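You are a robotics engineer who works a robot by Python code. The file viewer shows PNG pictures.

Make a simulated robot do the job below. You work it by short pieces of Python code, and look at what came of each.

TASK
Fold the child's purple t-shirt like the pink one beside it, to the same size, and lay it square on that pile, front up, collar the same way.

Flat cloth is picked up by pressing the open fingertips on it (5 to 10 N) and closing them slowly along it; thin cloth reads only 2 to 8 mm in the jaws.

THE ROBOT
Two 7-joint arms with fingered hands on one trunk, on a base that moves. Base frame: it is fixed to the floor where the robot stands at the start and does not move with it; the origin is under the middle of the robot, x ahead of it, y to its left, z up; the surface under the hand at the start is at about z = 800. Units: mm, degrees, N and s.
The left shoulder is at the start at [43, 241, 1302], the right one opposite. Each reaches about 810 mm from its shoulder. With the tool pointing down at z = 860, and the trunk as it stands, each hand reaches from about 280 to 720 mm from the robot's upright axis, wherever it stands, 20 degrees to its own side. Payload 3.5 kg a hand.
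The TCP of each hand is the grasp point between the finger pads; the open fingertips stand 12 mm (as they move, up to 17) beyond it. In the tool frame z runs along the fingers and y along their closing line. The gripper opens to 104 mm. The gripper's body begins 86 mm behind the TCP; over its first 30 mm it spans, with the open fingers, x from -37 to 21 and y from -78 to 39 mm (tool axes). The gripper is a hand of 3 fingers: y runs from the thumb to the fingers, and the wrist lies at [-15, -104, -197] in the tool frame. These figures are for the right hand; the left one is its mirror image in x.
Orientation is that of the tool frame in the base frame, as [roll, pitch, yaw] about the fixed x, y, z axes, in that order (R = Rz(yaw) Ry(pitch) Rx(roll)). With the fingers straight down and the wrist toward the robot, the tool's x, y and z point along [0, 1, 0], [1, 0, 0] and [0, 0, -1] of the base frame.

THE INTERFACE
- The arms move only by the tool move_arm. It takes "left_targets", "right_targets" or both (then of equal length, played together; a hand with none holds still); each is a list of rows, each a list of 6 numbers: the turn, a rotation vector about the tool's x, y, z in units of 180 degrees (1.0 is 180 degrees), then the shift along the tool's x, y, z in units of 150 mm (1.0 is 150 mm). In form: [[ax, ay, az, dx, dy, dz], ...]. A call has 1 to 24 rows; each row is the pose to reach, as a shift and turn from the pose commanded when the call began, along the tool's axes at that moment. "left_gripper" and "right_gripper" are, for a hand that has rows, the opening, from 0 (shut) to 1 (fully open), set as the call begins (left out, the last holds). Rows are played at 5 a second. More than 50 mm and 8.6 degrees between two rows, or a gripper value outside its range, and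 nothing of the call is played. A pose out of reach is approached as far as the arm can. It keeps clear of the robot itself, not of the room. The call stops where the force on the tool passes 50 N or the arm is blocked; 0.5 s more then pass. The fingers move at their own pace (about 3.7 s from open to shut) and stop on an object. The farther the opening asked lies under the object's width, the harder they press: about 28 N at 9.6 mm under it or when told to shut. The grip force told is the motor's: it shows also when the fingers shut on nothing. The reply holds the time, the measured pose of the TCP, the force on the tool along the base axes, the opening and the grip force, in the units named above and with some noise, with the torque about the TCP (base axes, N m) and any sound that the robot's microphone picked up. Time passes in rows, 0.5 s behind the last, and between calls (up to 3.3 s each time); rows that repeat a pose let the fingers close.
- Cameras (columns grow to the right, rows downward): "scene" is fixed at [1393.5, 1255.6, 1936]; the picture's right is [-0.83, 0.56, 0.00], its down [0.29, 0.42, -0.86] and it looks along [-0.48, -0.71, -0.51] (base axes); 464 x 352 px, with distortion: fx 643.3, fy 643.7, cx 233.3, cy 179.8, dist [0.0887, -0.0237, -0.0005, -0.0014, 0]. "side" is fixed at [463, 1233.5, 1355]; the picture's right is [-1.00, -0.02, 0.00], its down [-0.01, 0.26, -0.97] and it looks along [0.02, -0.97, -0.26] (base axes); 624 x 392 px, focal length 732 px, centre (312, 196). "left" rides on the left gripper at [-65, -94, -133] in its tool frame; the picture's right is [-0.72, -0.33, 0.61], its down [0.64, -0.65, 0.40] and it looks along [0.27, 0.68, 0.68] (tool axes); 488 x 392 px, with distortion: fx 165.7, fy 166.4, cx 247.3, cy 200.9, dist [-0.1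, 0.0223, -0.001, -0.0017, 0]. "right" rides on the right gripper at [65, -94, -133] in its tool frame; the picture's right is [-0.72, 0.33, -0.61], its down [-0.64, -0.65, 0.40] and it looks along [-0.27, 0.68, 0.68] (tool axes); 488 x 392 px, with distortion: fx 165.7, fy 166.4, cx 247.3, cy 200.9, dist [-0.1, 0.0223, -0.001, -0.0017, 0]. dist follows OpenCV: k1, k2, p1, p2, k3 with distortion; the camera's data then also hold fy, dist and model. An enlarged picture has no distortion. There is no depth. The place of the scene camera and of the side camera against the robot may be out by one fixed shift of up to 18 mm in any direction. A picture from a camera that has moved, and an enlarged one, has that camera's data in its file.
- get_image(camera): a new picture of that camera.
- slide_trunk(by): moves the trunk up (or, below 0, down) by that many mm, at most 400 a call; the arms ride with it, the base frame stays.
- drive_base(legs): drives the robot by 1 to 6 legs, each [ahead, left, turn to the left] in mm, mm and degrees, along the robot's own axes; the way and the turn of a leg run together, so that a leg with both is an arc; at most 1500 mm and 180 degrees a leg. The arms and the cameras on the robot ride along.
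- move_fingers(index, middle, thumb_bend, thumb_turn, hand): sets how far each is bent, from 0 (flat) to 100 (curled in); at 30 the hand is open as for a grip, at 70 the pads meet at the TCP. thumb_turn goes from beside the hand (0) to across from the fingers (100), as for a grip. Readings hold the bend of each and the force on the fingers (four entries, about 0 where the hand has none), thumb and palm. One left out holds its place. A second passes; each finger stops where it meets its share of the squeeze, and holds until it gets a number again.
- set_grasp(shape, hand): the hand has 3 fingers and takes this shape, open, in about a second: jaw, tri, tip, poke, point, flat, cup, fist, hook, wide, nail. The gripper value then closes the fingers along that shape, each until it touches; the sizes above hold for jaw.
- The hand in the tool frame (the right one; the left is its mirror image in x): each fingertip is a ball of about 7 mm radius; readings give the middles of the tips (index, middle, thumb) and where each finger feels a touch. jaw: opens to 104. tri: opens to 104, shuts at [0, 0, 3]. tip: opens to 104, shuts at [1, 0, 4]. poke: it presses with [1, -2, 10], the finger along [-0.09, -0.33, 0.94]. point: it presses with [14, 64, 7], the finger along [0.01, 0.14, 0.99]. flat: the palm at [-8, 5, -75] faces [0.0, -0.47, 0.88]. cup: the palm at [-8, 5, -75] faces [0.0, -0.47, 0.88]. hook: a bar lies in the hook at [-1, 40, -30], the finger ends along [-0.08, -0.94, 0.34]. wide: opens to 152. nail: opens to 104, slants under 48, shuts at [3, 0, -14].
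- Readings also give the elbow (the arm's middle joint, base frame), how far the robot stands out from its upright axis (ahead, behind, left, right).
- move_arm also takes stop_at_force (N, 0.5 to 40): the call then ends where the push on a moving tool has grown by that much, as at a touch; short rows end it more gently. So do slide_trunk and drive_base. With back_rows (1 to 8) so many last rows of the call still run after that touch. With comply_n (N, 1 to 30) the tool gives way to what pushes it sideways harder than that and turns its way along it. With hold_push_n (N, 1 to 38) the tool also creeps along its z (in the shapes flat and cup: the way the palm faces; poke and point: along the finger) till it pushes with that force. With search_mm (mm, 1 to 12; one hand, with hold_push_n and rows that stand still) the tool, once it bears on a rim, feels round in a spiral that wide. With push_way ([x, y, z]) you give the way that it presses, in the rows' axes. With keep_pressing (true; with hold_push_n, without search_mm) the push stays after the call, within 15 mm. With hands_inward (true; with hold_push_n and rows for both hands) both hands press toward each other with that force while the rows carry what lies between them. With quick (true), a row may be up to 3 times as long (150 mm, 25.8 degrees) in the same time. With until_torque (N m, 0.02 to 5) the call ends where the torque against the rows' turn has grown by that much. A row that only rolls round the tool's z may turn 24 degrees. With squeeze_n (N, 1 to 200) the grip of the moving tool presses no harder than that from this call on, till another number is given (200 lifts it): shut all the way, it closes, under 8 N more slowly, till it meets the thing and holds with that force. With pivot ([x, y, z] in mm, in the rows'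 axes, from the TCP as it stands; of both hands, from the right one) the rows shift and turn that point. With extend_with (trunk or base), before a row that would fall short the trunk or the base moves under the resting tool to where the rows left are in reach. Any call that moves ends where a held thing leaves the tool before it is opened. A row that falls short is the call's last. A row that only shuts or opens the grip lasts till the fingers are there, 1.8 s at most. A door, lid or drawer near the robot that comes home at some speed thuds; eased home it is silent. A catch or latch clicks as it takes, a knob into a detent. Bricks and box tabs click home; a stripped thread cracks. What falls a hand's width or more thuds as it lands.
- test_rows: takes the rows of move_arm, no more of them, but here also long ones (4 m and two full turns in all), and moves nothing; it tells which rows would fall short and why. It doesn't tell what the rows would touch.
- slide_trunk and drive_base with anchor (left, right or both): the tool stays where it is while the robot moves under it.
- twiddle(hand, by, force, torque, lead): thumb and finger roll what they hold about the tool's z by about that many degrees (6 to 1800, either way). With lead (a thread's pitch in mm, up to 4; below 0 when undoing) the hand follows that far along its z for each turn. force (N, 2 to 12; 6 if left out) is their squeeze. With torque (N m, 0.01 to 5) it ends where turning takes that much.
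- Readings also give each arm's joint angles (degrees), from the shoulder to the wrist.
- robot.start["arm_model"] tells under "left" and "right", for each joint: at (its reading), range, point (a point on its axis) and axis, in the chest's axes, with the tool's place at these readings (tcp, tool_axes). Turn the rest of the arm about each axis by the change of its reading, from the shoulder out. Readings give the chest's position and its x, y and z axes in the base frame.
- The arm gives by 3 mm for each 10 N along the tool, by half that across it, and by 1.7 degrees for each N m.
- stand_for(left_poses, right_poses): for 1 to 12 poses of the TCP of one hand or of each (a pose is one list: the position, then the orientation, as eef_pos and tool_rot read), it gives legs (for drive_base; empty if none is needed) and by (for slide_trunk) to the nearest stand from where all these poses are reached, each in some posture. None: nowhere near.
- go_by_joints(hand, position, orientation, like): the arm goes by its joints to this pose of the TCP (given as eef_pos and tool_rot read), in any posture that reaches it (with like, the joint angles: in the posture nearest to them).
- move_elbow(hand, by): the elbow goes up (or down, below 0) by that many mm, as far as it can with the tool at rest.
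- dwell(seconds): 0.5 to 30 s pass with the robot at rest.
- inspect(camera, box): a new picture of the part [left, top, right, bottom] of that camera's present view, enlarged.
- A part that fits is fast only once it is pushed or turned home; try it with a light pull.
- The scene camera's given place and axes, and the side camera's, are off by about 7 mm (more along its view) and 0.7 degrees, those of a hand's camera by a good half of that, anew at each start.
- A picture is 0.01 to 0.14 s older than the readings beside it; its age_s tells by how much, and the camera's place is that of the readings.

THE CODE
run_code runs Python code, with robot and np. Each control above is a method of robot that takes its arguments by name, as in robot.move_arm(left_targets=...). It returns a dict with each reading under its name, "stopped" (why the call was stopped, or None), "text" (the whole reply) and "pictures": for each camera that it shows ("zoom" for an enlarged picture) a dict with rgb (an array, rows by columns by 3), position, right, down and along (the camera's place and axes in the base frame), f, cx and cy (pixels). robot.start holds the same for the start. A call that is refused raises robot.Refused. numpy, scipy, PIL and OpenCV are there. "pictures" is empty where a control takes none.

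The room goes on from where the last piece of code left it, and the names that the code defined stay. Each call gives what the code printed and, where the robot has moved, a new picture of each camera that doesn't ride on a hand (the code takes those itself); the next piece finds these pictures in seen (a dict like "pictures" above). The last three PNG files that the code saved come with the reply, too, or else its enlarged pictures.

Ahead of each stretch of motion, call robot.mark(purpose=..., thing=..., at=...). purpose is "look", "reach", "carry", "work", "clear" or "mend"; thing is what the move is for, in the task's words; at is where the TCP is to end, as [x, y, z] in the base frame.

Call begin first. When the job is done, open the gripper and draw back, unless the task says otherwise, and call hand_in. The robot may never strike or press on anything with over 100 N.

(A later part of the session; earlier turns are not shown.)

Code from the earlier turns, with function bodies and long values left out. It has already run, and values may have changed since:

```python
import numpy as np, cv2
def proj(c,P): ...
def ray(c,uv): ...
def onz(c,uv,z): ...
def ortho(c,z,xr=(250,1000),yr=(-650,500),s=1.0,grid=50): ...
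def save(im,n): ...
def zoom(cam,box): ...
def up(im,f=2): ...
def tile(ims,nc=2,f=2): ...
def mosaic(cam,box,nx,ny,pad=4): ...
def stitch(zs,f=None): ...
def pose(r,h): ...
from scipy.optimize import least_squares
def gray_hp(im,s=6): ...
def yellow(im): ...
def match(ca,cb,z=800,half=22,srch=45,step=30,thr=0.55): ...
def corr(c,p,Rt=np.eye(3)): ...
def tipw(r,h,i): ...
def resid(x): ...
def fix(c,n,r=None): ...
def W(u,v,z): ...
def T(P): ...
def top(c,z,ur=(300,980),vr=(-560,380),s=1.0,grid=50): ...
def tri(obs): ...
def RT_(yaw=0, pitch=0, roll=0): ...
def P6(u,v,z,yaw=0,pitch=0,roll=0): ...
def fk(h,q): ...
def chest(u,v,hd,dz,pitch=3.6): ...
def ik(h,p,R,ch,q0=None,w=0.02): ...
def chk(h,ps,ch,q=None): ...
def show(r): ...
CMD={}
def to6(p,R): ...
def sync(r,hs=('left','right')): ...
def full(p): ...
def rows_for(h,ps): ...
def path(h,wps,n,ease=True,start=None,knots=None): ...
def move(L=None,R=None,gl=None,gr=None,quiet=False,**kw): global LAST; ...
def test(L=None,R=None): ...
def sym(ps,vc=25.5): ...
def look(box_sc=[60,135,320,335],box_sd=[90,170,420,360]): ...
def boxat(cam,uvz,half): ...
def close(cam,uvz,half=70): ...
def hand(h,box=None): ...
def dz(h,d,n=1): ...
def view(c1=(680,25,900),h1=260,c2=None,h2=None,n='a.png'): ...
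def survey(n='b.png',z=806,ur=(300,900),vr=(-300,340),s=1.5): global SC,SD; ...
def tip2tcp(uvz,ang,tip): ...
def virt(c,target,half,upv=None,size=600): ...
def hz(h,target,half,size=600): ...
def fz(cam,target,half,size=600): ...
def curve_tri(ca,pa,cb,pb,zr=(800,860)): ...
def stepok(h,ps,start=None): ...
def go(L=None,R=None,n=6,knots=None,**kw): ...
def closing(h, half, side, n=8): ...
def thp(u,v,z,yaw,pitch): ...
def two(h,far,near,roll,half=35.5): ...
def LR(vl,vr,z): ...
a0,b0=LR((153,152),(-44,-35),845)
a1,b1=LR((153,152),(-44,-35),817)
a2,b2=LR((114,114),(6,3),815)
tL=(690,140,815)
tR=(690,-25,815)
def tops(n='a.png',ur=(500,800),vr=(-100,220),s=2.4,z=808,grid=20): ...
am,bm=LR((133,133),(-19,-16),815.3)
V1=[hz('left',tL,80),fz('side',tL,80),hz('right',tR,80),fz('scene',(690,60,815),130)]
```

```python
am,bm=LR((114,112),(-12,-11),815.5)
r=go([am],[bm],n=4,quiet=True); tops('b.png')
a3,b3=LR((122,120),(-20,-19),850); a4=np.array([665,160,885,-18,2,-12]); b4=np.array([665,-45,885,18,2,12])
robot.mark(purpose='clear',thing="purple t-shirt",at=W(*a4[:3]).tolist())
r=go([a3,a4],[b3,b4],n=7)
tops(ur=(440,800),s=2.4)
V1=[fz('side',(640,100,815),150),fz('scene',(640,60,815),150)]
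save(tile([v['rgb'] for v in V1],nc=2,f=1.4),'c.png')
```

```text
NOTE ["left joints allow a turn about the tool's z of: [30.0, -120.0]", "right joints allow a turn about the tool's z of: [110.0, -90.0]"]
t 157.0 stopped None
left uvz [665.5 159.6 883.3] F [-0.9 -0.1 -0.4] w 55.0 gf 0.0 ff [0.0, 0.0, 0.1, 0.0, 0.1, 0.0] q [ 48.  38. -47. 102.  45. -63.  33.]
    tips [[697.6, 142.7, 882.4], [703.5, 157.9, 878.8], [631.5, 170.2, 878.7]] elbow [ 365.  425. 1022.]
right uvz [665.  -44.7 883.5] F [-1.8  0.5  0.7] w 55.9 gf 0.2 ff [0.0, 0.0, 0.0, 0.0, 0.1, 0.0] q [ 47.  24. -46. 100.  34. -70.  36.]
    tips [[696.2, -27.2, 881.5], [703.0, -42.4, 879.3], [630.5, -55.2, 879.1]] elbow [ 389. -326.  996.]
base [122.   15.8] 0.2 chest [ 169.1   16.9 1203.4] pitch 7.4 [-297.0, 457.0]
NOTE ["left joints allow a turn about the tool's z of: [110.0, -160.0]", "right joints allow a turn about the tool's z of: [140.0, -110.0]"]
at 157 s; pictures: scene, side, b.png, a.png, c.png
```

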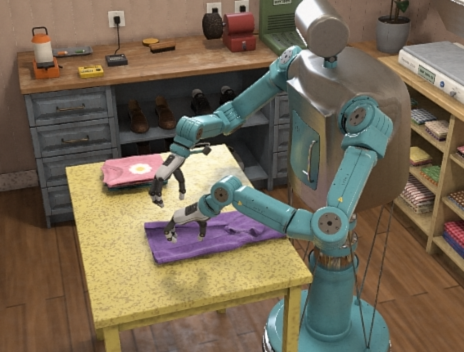

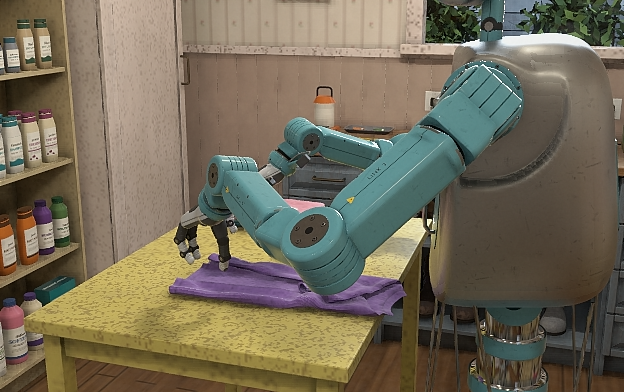

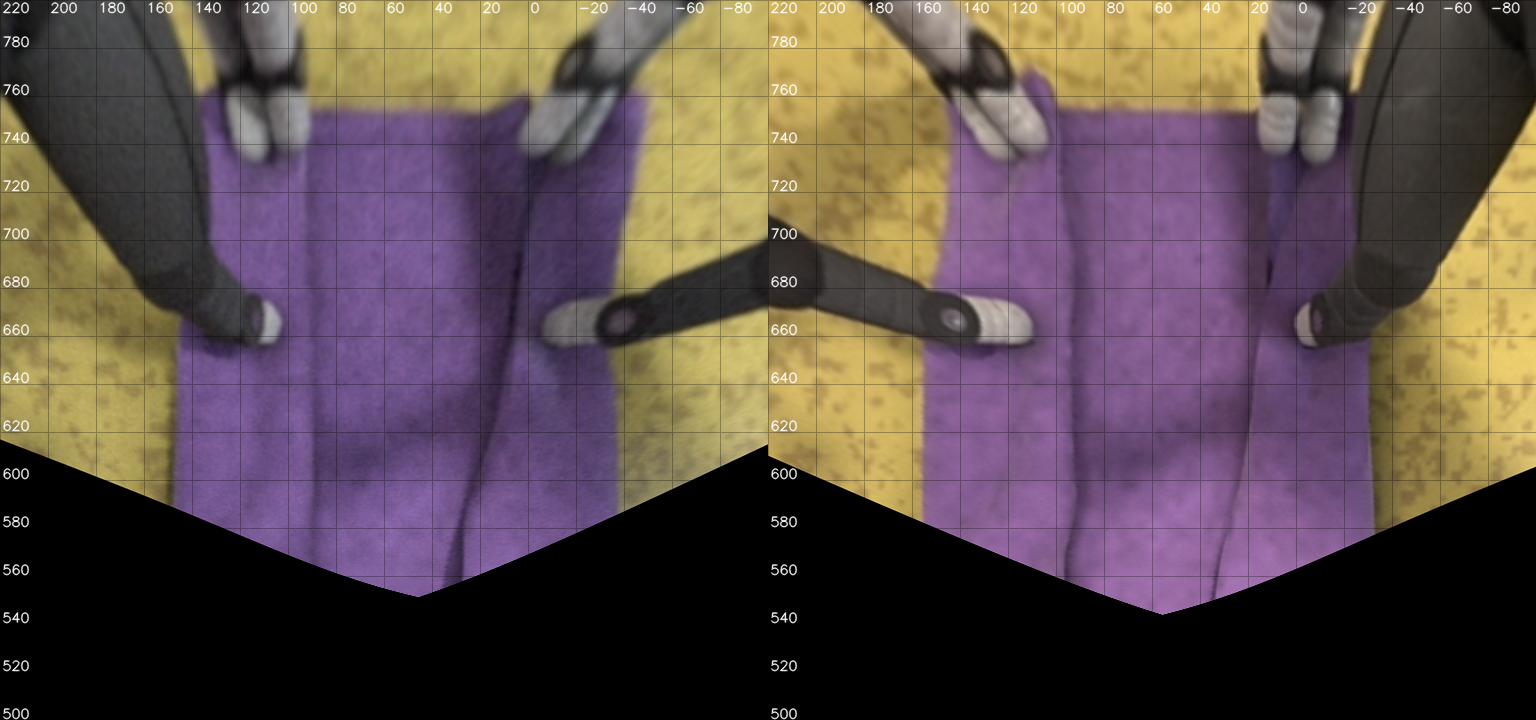

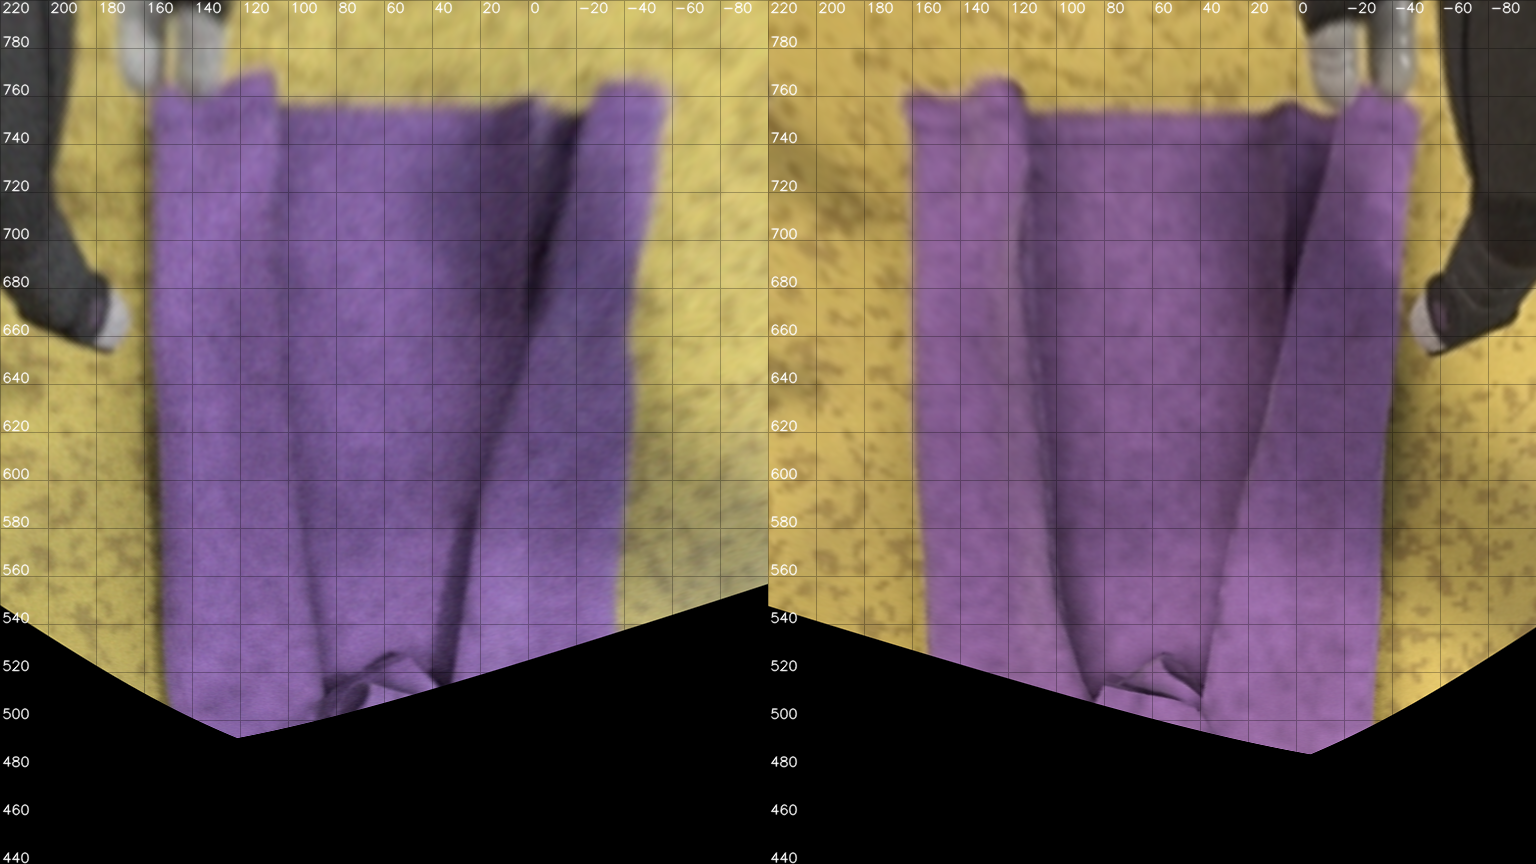

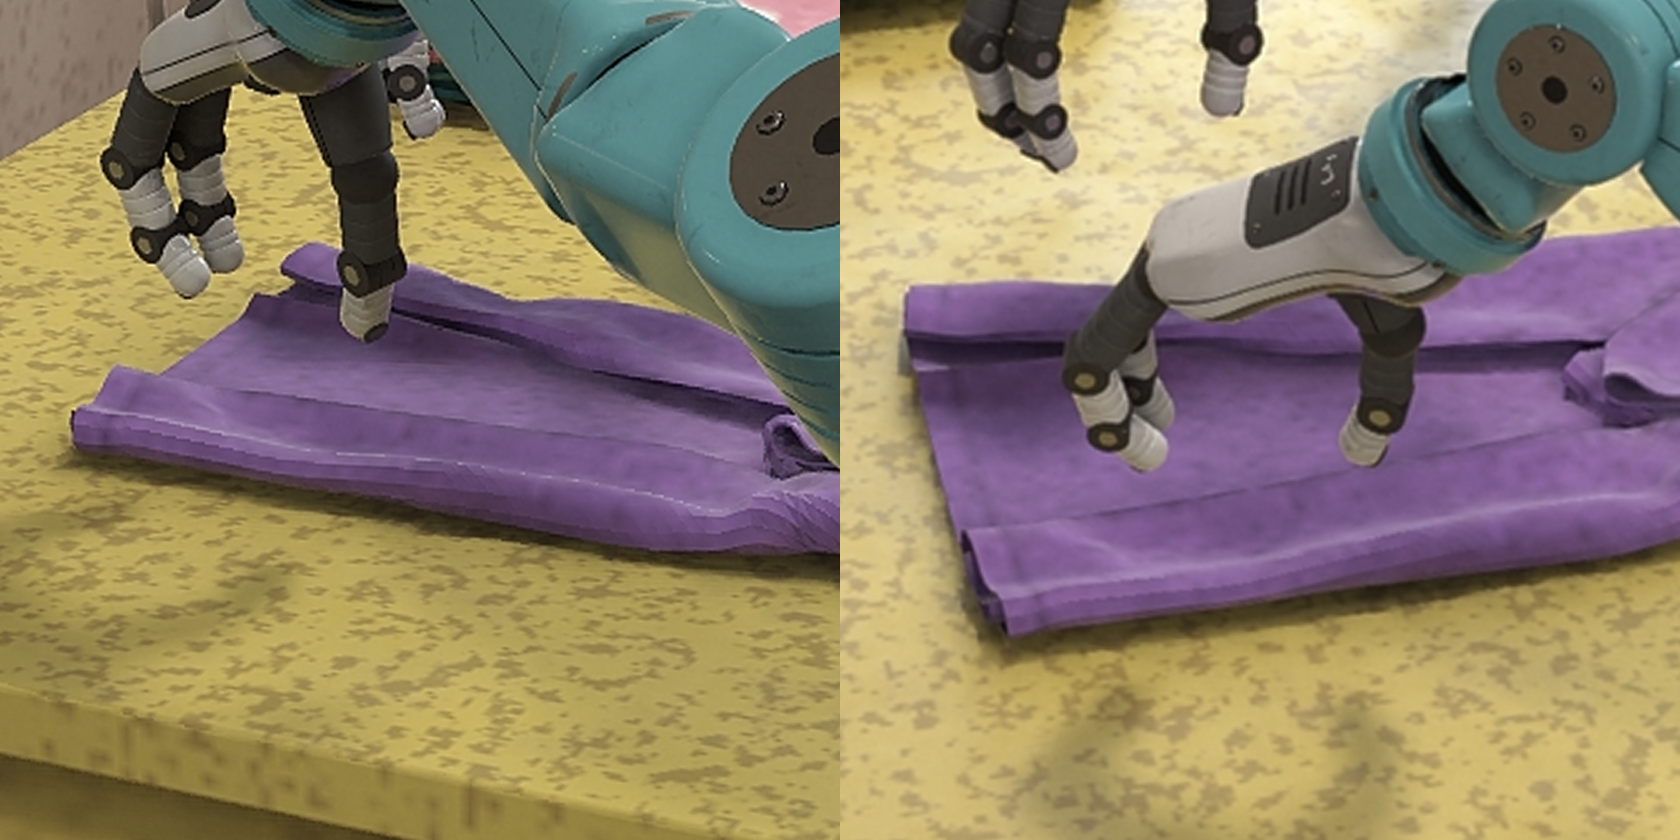

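```python
robot.mark(purpose='mend',thing="right side fold of the purple t-shirt",at=W(718,-29,817).tolist())
Rw=[(700,-38,868,55,0,-2),(718,-29,842,76,0,-6),(718,-29,818,76,0,-6)]
Lw=[(685,185,885,-45,0,-3),(700,195,880,-64,0,3),(705,198,878,-70,0,5)]
test(Lw,Rw)
r=go(Lw,Rw,n=13,gl=0.5,gr=0.38)
tR=(720,-25,815)
V1=[hz('right',tR,60),hz('left',tR,70),fz('scene',tR,70)]
save(tile([v['rgb'] for v in V1],nc=3,f=1),'c.png')
```

```text
every row is in reach
left fingertips at the last pose, as now bent (base frame): [[729.0, -45.0, 872.0], [746.0, -45.0, 874.0], [731.0, 26.0, 874.0]]
right fingertips at the last pose, as now bent (base frame): [[694.0, -198.0, 813.0], [709.0, -206.0, 815.0], [663.0, -262.0, 814.0]]
t 160.1 stopped None
left uvz [705.5 198.3 877.4] F [-0.1  0.3  0.8] w 52.1 gf 0.1 ff [0.0, 0.1, 0.1, 0.0, 0.0, 0.0] q [ 62.  33. -51.  74.  79. -66. -47.]
    tips [[710.9, 165.3, 873.0], [727.6, 171.4, 874.9], [694.2, 230.3, 874.4]] elbow [ 411.  406. 1060.]
right uvz [718.8 -28.4 817.2] F [-1.9 -0.5  0.9] w 39.6 gf 0.0 ff [0.1, 0.0, 0.0, 0.1, 0.1, 0.1] q [ 61.  12. -54.  56.  71. -59. -52.]
    tips [[719.7, -0.2, 812.4], [735.7, -4.3, 814.4], [713.5, -53.7, 814.1]] elbow [ 443. -263. 1038.]
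base [122.   15.8] 0.2 chest [ 169.1   16.9 1203.4] pitch 7.4 [-297.0, 457.0]
NOTE ["left joints allow a turn about the tool's z of: [50.0, -190.0]", "right joints allow a turn about the tool's z of: [140.0, -20.0]"]
at 160 s; pictures: scene, side, c.png
```

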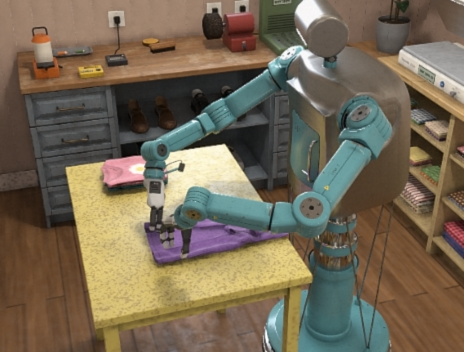

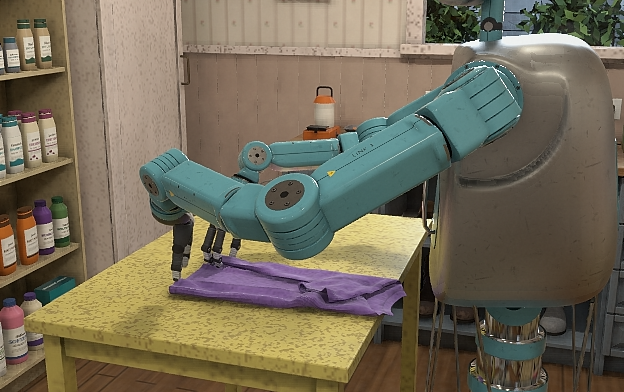

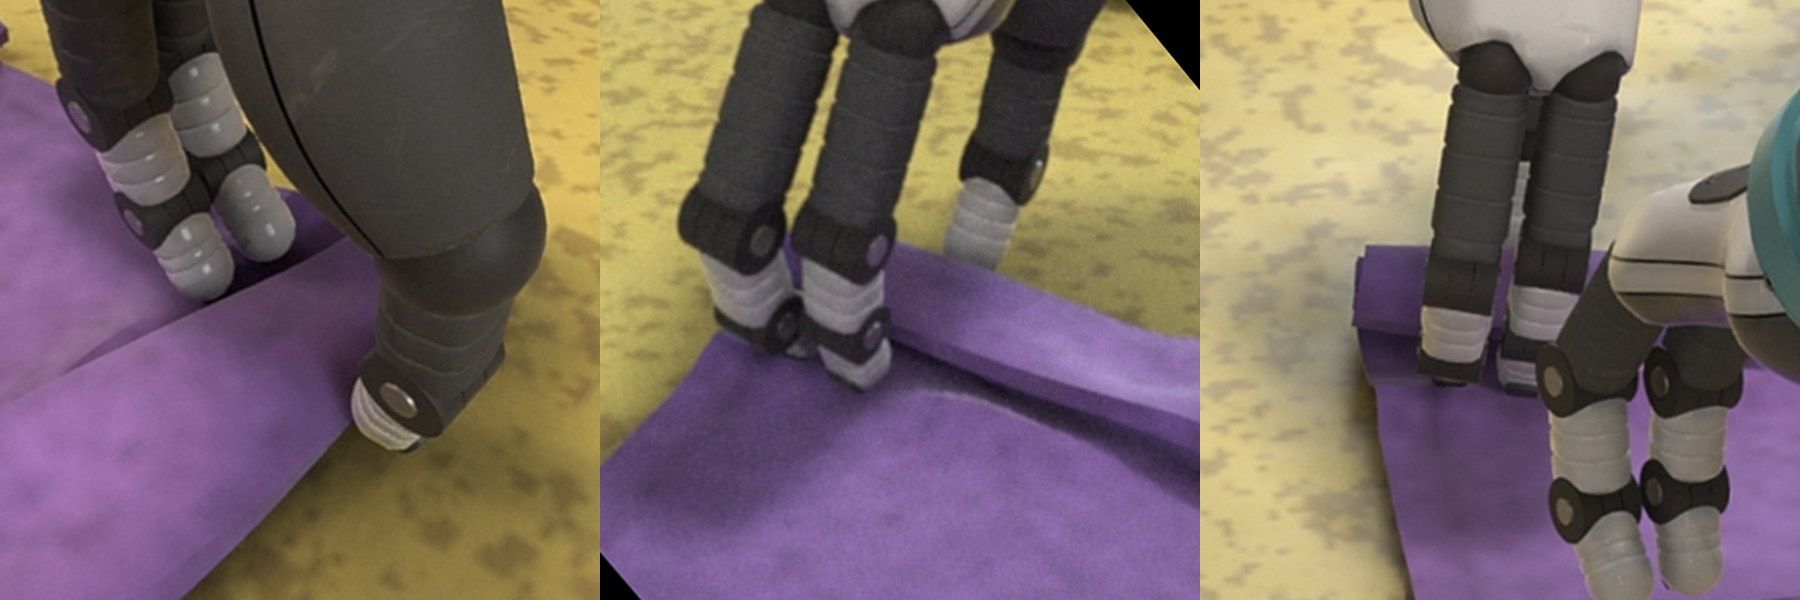

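```python
r=move(R=closing('right',17,-1,9),gr=0)
V1=[hz('right',tR,60),hz('left',tR,70),fz('scene',tR,70)]
save(tile([v['rgb'] for v in V1],nc=3,f=1),'c.png')
```

```text
t 162.3 stopped None
left uvz [705.3 198.5 877.2] F [0.  0.  0.9] w 52.1 gf 0.0 ff [0.0, 0.0, 0.1, 0.0, 0.0, 0.0] q [ 61.  34. -51.  74.  79. -66. -47.]
    tips [[710.7, 165.4, 872.8], [727.4, 171.6, 874.7], [693.9, 230.4, 874.2]] elbow [ 411.  406. 1060.]
right uvz [714.4 -44.1 817.2] F [-1.2 -0.1  1. ] w 0.0 gf 27.9 ff [0.0, 0.0, 0.0, 0.1, 0.1, 0.0] q [ 60.  15. -54.  59.  72. -60. -52.]
    tips [[708.3, -40.9, 813.2], [725.7, -46.3, 813.9], [710.8, -53.9, 814.2]] elbow [ 438. -278. 1035.]
base [122.   15.8] 0.2 chest [ 169.    16.9 1203.4] pitch 7.4 [-297.0, 457.0]
NOTE ["right joints allow a turn about the tool's z of: [150.0, -30.0]"]
at 162 s; pictures: scene, side, c.png
```

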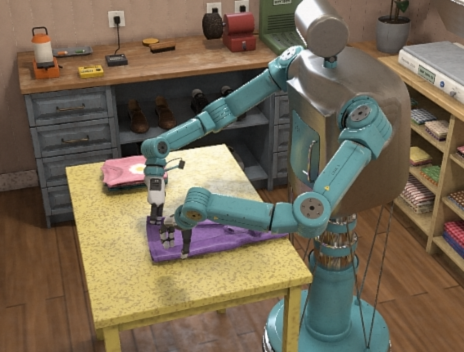

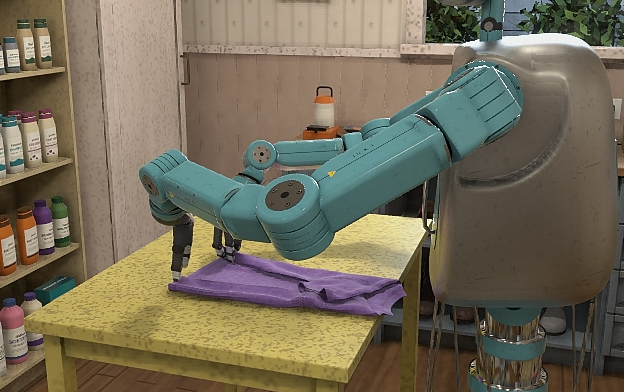

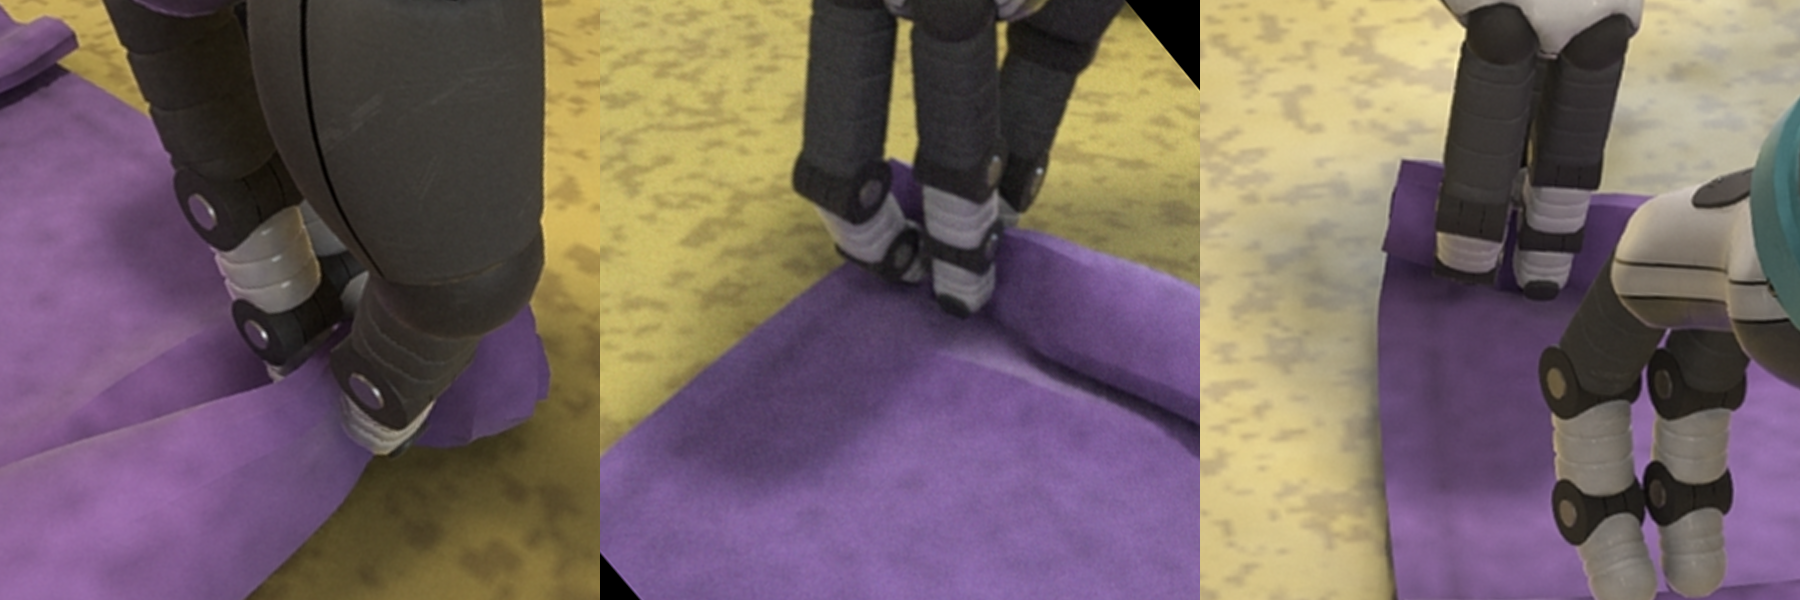

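```python
r=go(R=[(715,-38,829,77,0,-6),(717,-20,835,79,0,-6),(719,-3,832,81,0,-6)],n=7)
tR=(720,-5,820)
V1=[hz('right',tR,70),hz('left',tR,80),fz('scene',tR,80)]
save(tile([v['rgb'] for v in V1],nc=3,f=1),'c.png'); tops(ur=(440,800))
```

```text
t 164.4 stopped None
left uvz [705.4 198.5 877.2] F [0.1 0.1 0.8] w 52.1 gf 0.0 ff [0.1, 0.0, 0.0, 0.0, 0.1, 0.1] q [ 61.  34. -51.  74.  79. -66. -47.]
    tips [[710.8, 165.4, 872.8], [727.5, 171.6, 874.7], [694.0, 230.5, 874.2]] elbow [ 411.  406. 1060.]
right uvz [719.6  -1.8 831.2] F [-1.9 -0.3  0.8] w 0.0 gf 28.1 ff [0.1, 0.0, 0.1, 0.0, 0.0, 0.1] q [ 64.   8. -54.  51.  73. -62. -57.]
    tips [[714.2, 1.3, 826.5], [729.8, -3.3, 829.6], [718.5, -12.5, 828.7]] elbow [ 453. -239. 1050.]
base [122.   15.8] 0.2 chest [ 169.1   16.8 1203.4] pitch 7.4 [-297.0, 457.0]
NOTE ["right joints allow a turn about the tool's z of: [140.0, -20.0]"]
at 164 s; pictures: scene, side, c.png, a.png
```

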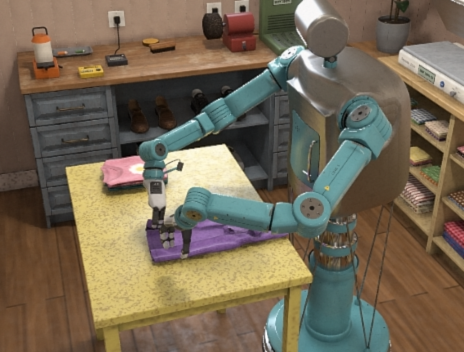

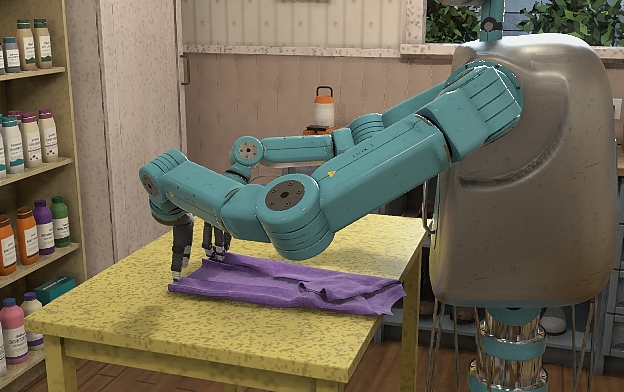

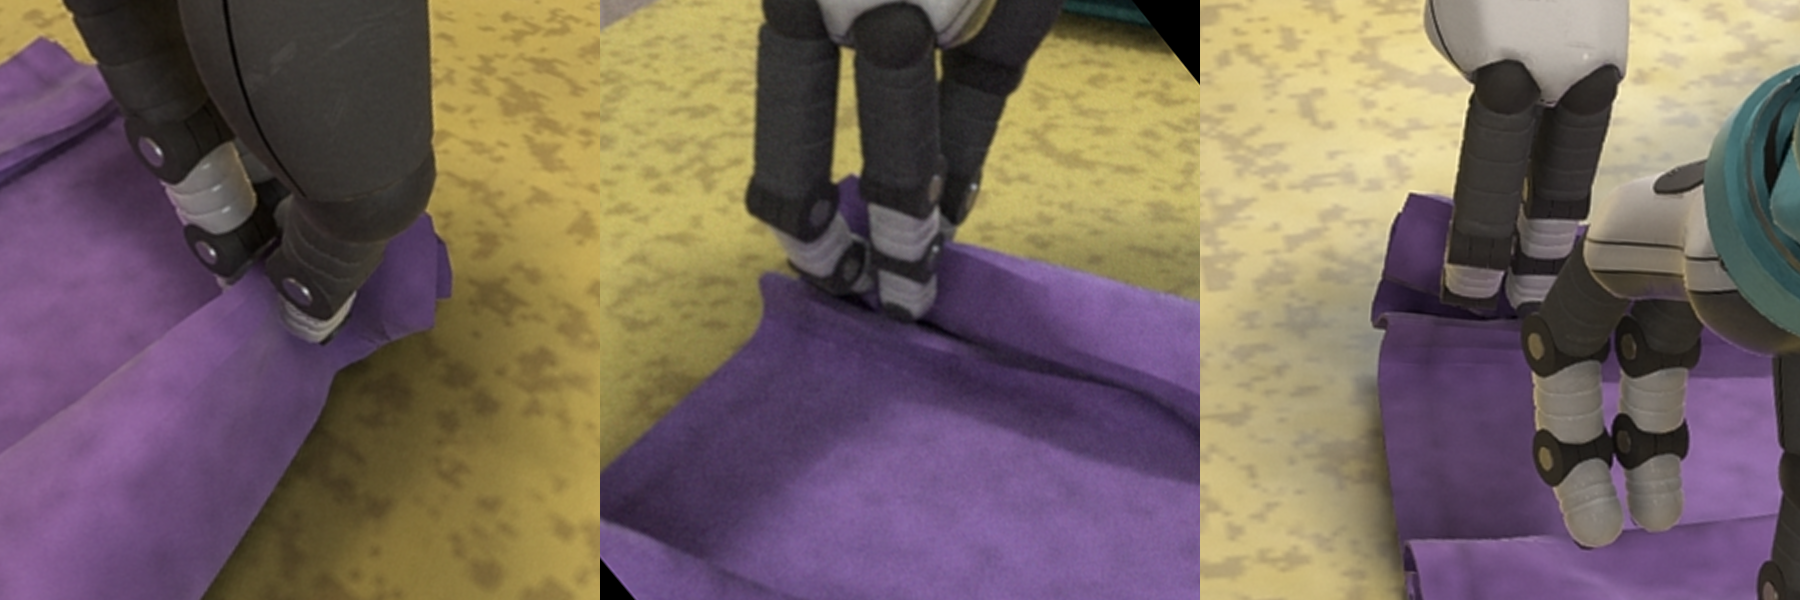

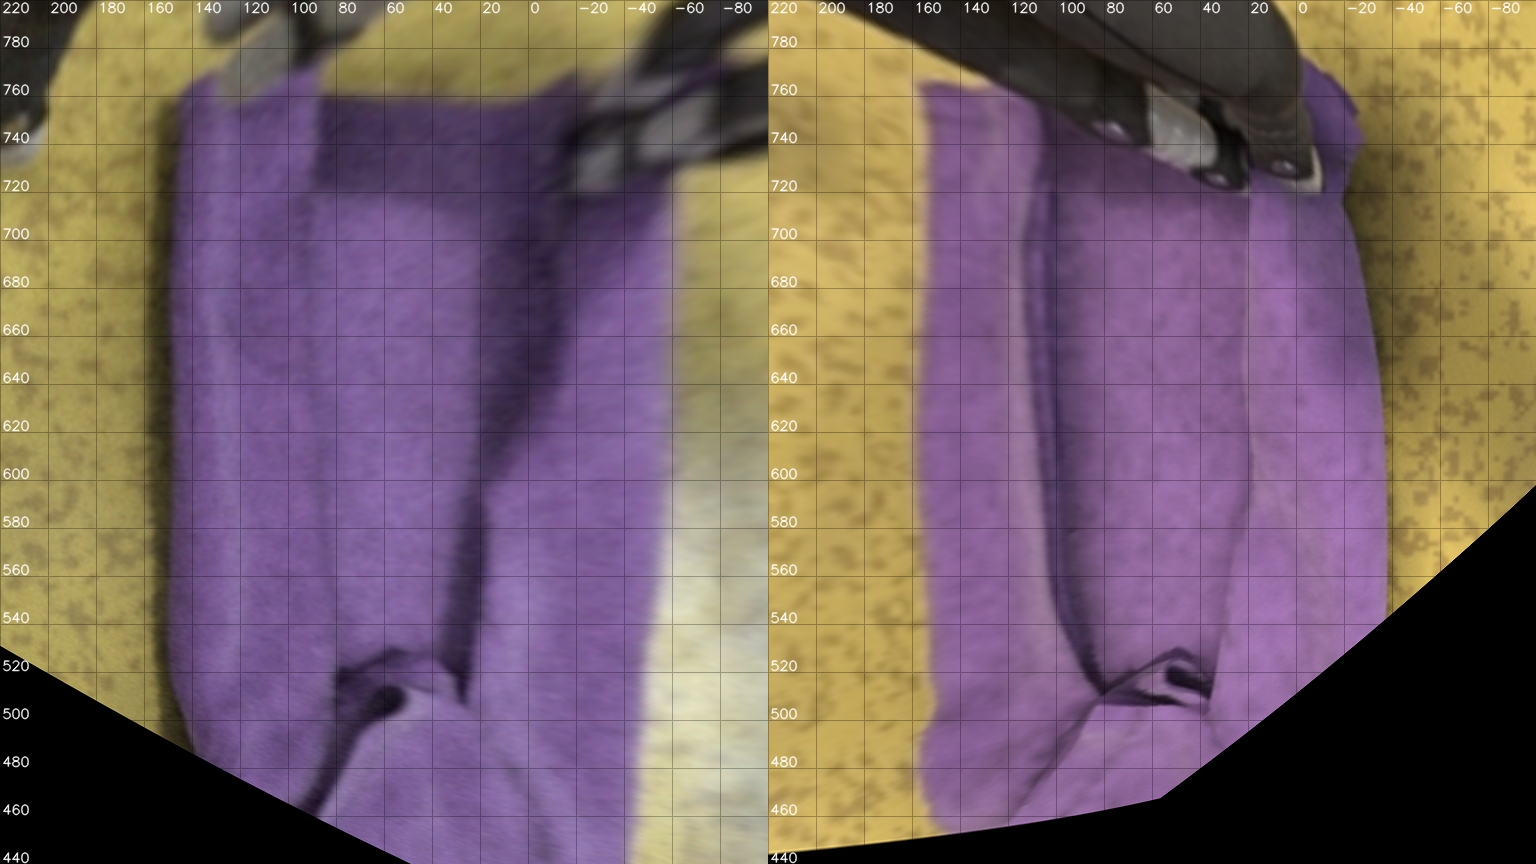

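```python
r=go(R=[(718,-20,827,81,0,-4),(717,-38,821,82,0,-3)],n=5,quiet=True)
p=CMD['right'].copy(); d=T(RT_(*p[3:])[:,1]); rows=[]
for i in range(1,9):
    q=p.copy(); q[:3]+=d*min(14,2.4*i); q[2]+=min(4,i); rows.append(q)
r=move(R=rows,gr=0.42)
tR=(720,-20,815)
V1=[hz('right',tR,70),hz('left',tR,80),fz('scene',tR,80)]
save(tile([v['rgb'] for v in V1],nc=3,f=1),'c.png'); tops(ur=(440,800))
```

```text
NOTE ["right joints allow a turn about the tool's z of: [150.0, -10.0]"]
t 167.7 stopped None
left uvz [705.3 198.5 877.2] F [0.1 0.  0.8] w 52.1 gf 0.0 ff [0.0, 0.0, 0.1, 0.1, 0.0, 0.0] q [ 61.  34. -51.  74.  79. -66. -47.]
    tips [[710.7, 165.4, 872.8], [727.4, 171.6, 874.7], [693.9, 230.4, 874.2]] elbow [ 411.  406. 1060.]
right uvz [719.6 -23.4 824.7] F [-1.9 -0.9  0.5] w 42.9 gf 0.0 ff [0.0, 0.0, 0.0, 0.0, 0.0, 0.1] q [ 65.   8. -52.  46.  76. -65. -63.]
    tips [[717.7, 6.7, 820.6], [734.5, 3.7, 821.7], [715.2, -53.0, 822.2]] elbow [ 454. -241. 1053.]
base [122.   15.8] 0.2 chest [ 169.1   16.9 1203.4] pitch 7.4 [-297.0, 457.0]
NOTE ["right joints allow a turn about the tool's z of: [150.0, -10.0]"]
at 168 s; pictures: scene, side, c.png, a.png
```

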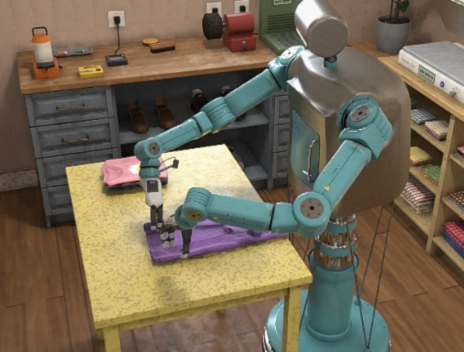

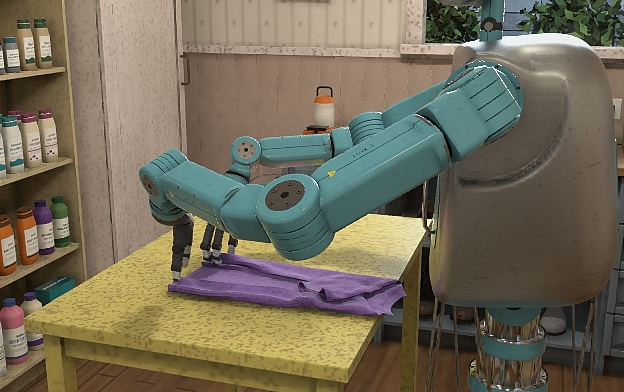

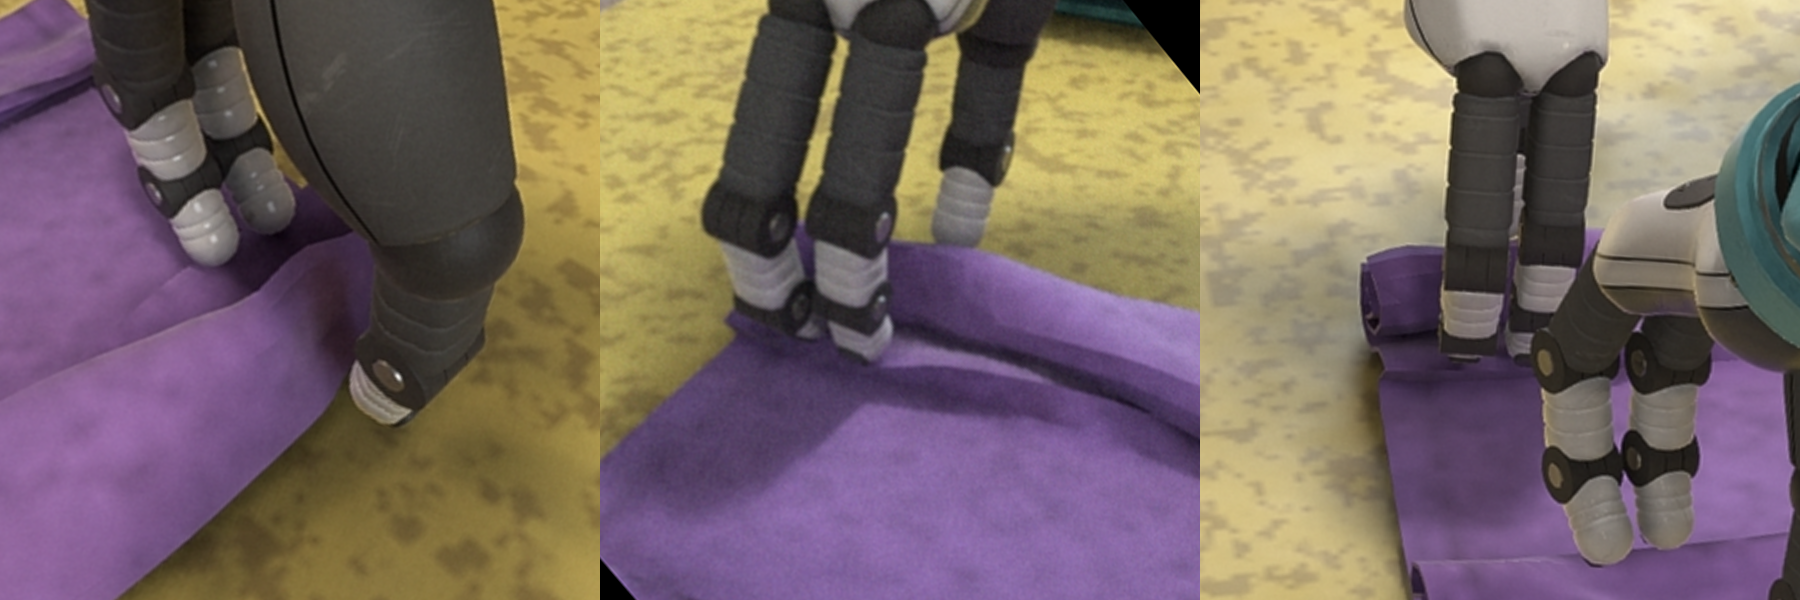

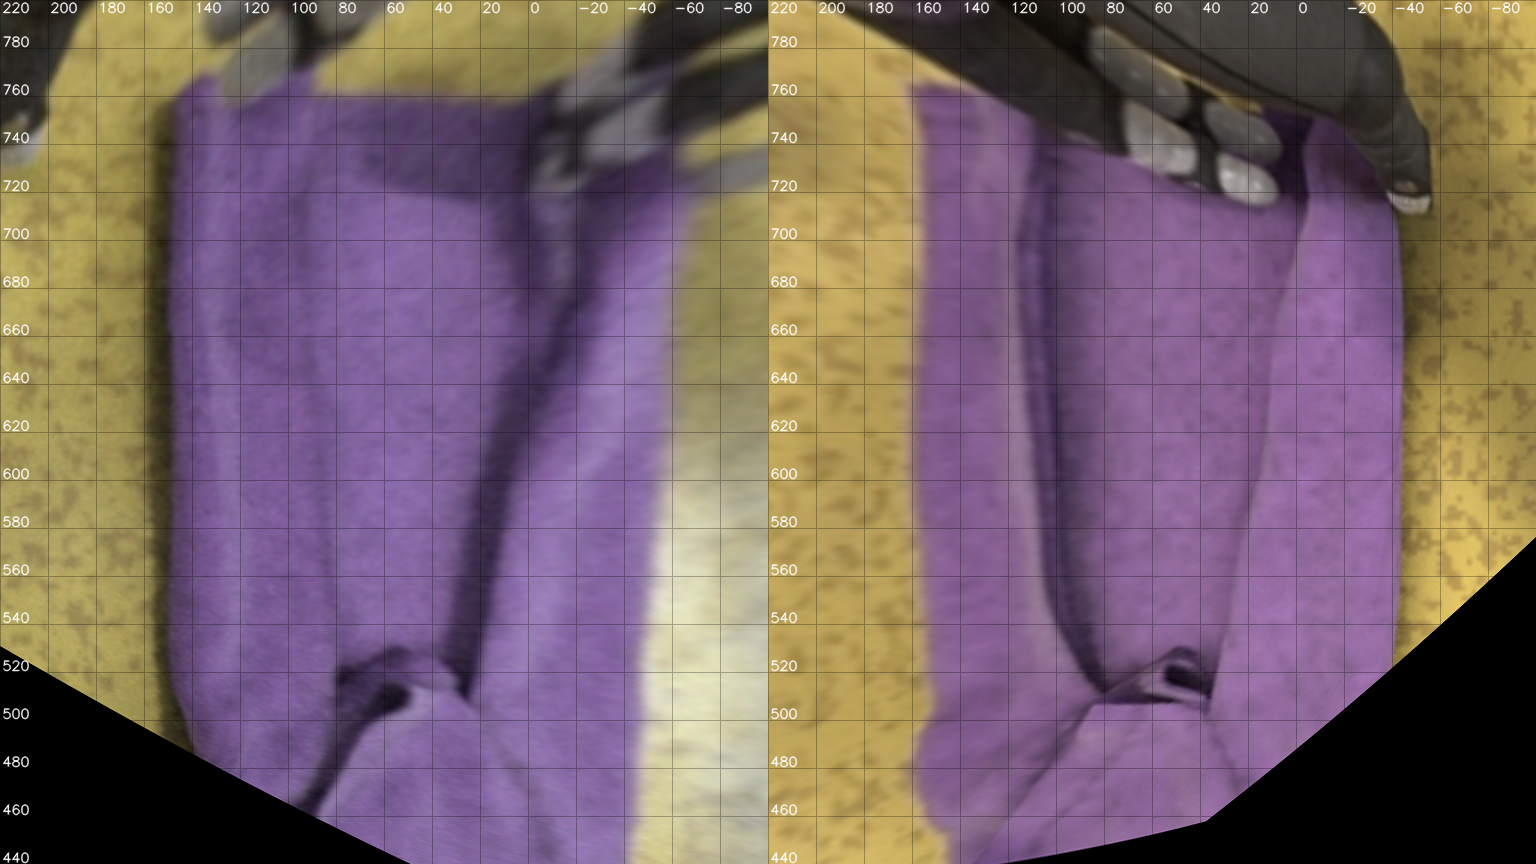

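```python
robot.mark(purpose='reach',thing="hem of the purple t-shirt",at=W(715,130,880).tolist())
Rw=[(719,-25,850,78,0,-2),(710,-32,880,50,0,3),(705,-30,885,22,0,6)]
Lw=[(706,192,879,-66,0,4),(706,165,884,-42,0,-2),(705,140,885,-22,0,-6)]
r=go(Lw,Rw,n=11,knots=[0,.2,.6,1],gl=0.42,gr=0.42)
survey(ur=(280,860),vr=(-150,300),s=2); tops(ur=(440,800))
V1=[fz('side',(700,60,815),110),fz('scene',(700,60,815),110),hz('left',(720,60,815),110),hz('right',(720,60,815),110)]
save(tile([v['rgb'] for v in V1],nc=2,f=1.2),'c.png')
```

```text
t 170.8 stopped None
left uvz [705.9 139.7 884.4] F [0.5 0.7 0.6] w 41.8 gf 0.0 ff [0.1, 0.0, 0.0, 0.0, 0.0, 0.0] q [ 57.  30. -53.  90.  45. -65.  26.]
    tips [[730.5, 123.1, 881.3], [736.9, 138.6, 879.2], [678.0, 150.9, 880.9]] elbow [ 407.  387. 1038.]
right uvz [705.8 -28.9 884.5] F [-1.5 -0.3  0.4] w 42.9 gf 0.1 ff [0.1, 0.0, 0.1, 0.1, 0.0, 0.0] q [ 58.  19. -53.  86.  37. -69.  31.]
    tips [[730.7, -11.8, 881.5], [736.5, -27.7, 879.8], [677.8, -39.6, 882.0]] elbow [ 427. -297. 1026.]
base [122.   15.8] 0.2 chest [ 169.1   16.8 1203.2] pitch 7.4 [-297.0, 457.0]
NOTE ["left joints allow a turn about the tool's z of: [80.0, -120.0]", "right joints allow a turn about the tool's z of: [100.0, -80.0]"]
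at 171 s; pictures: scene, side, b.png, a.png, c.png
```

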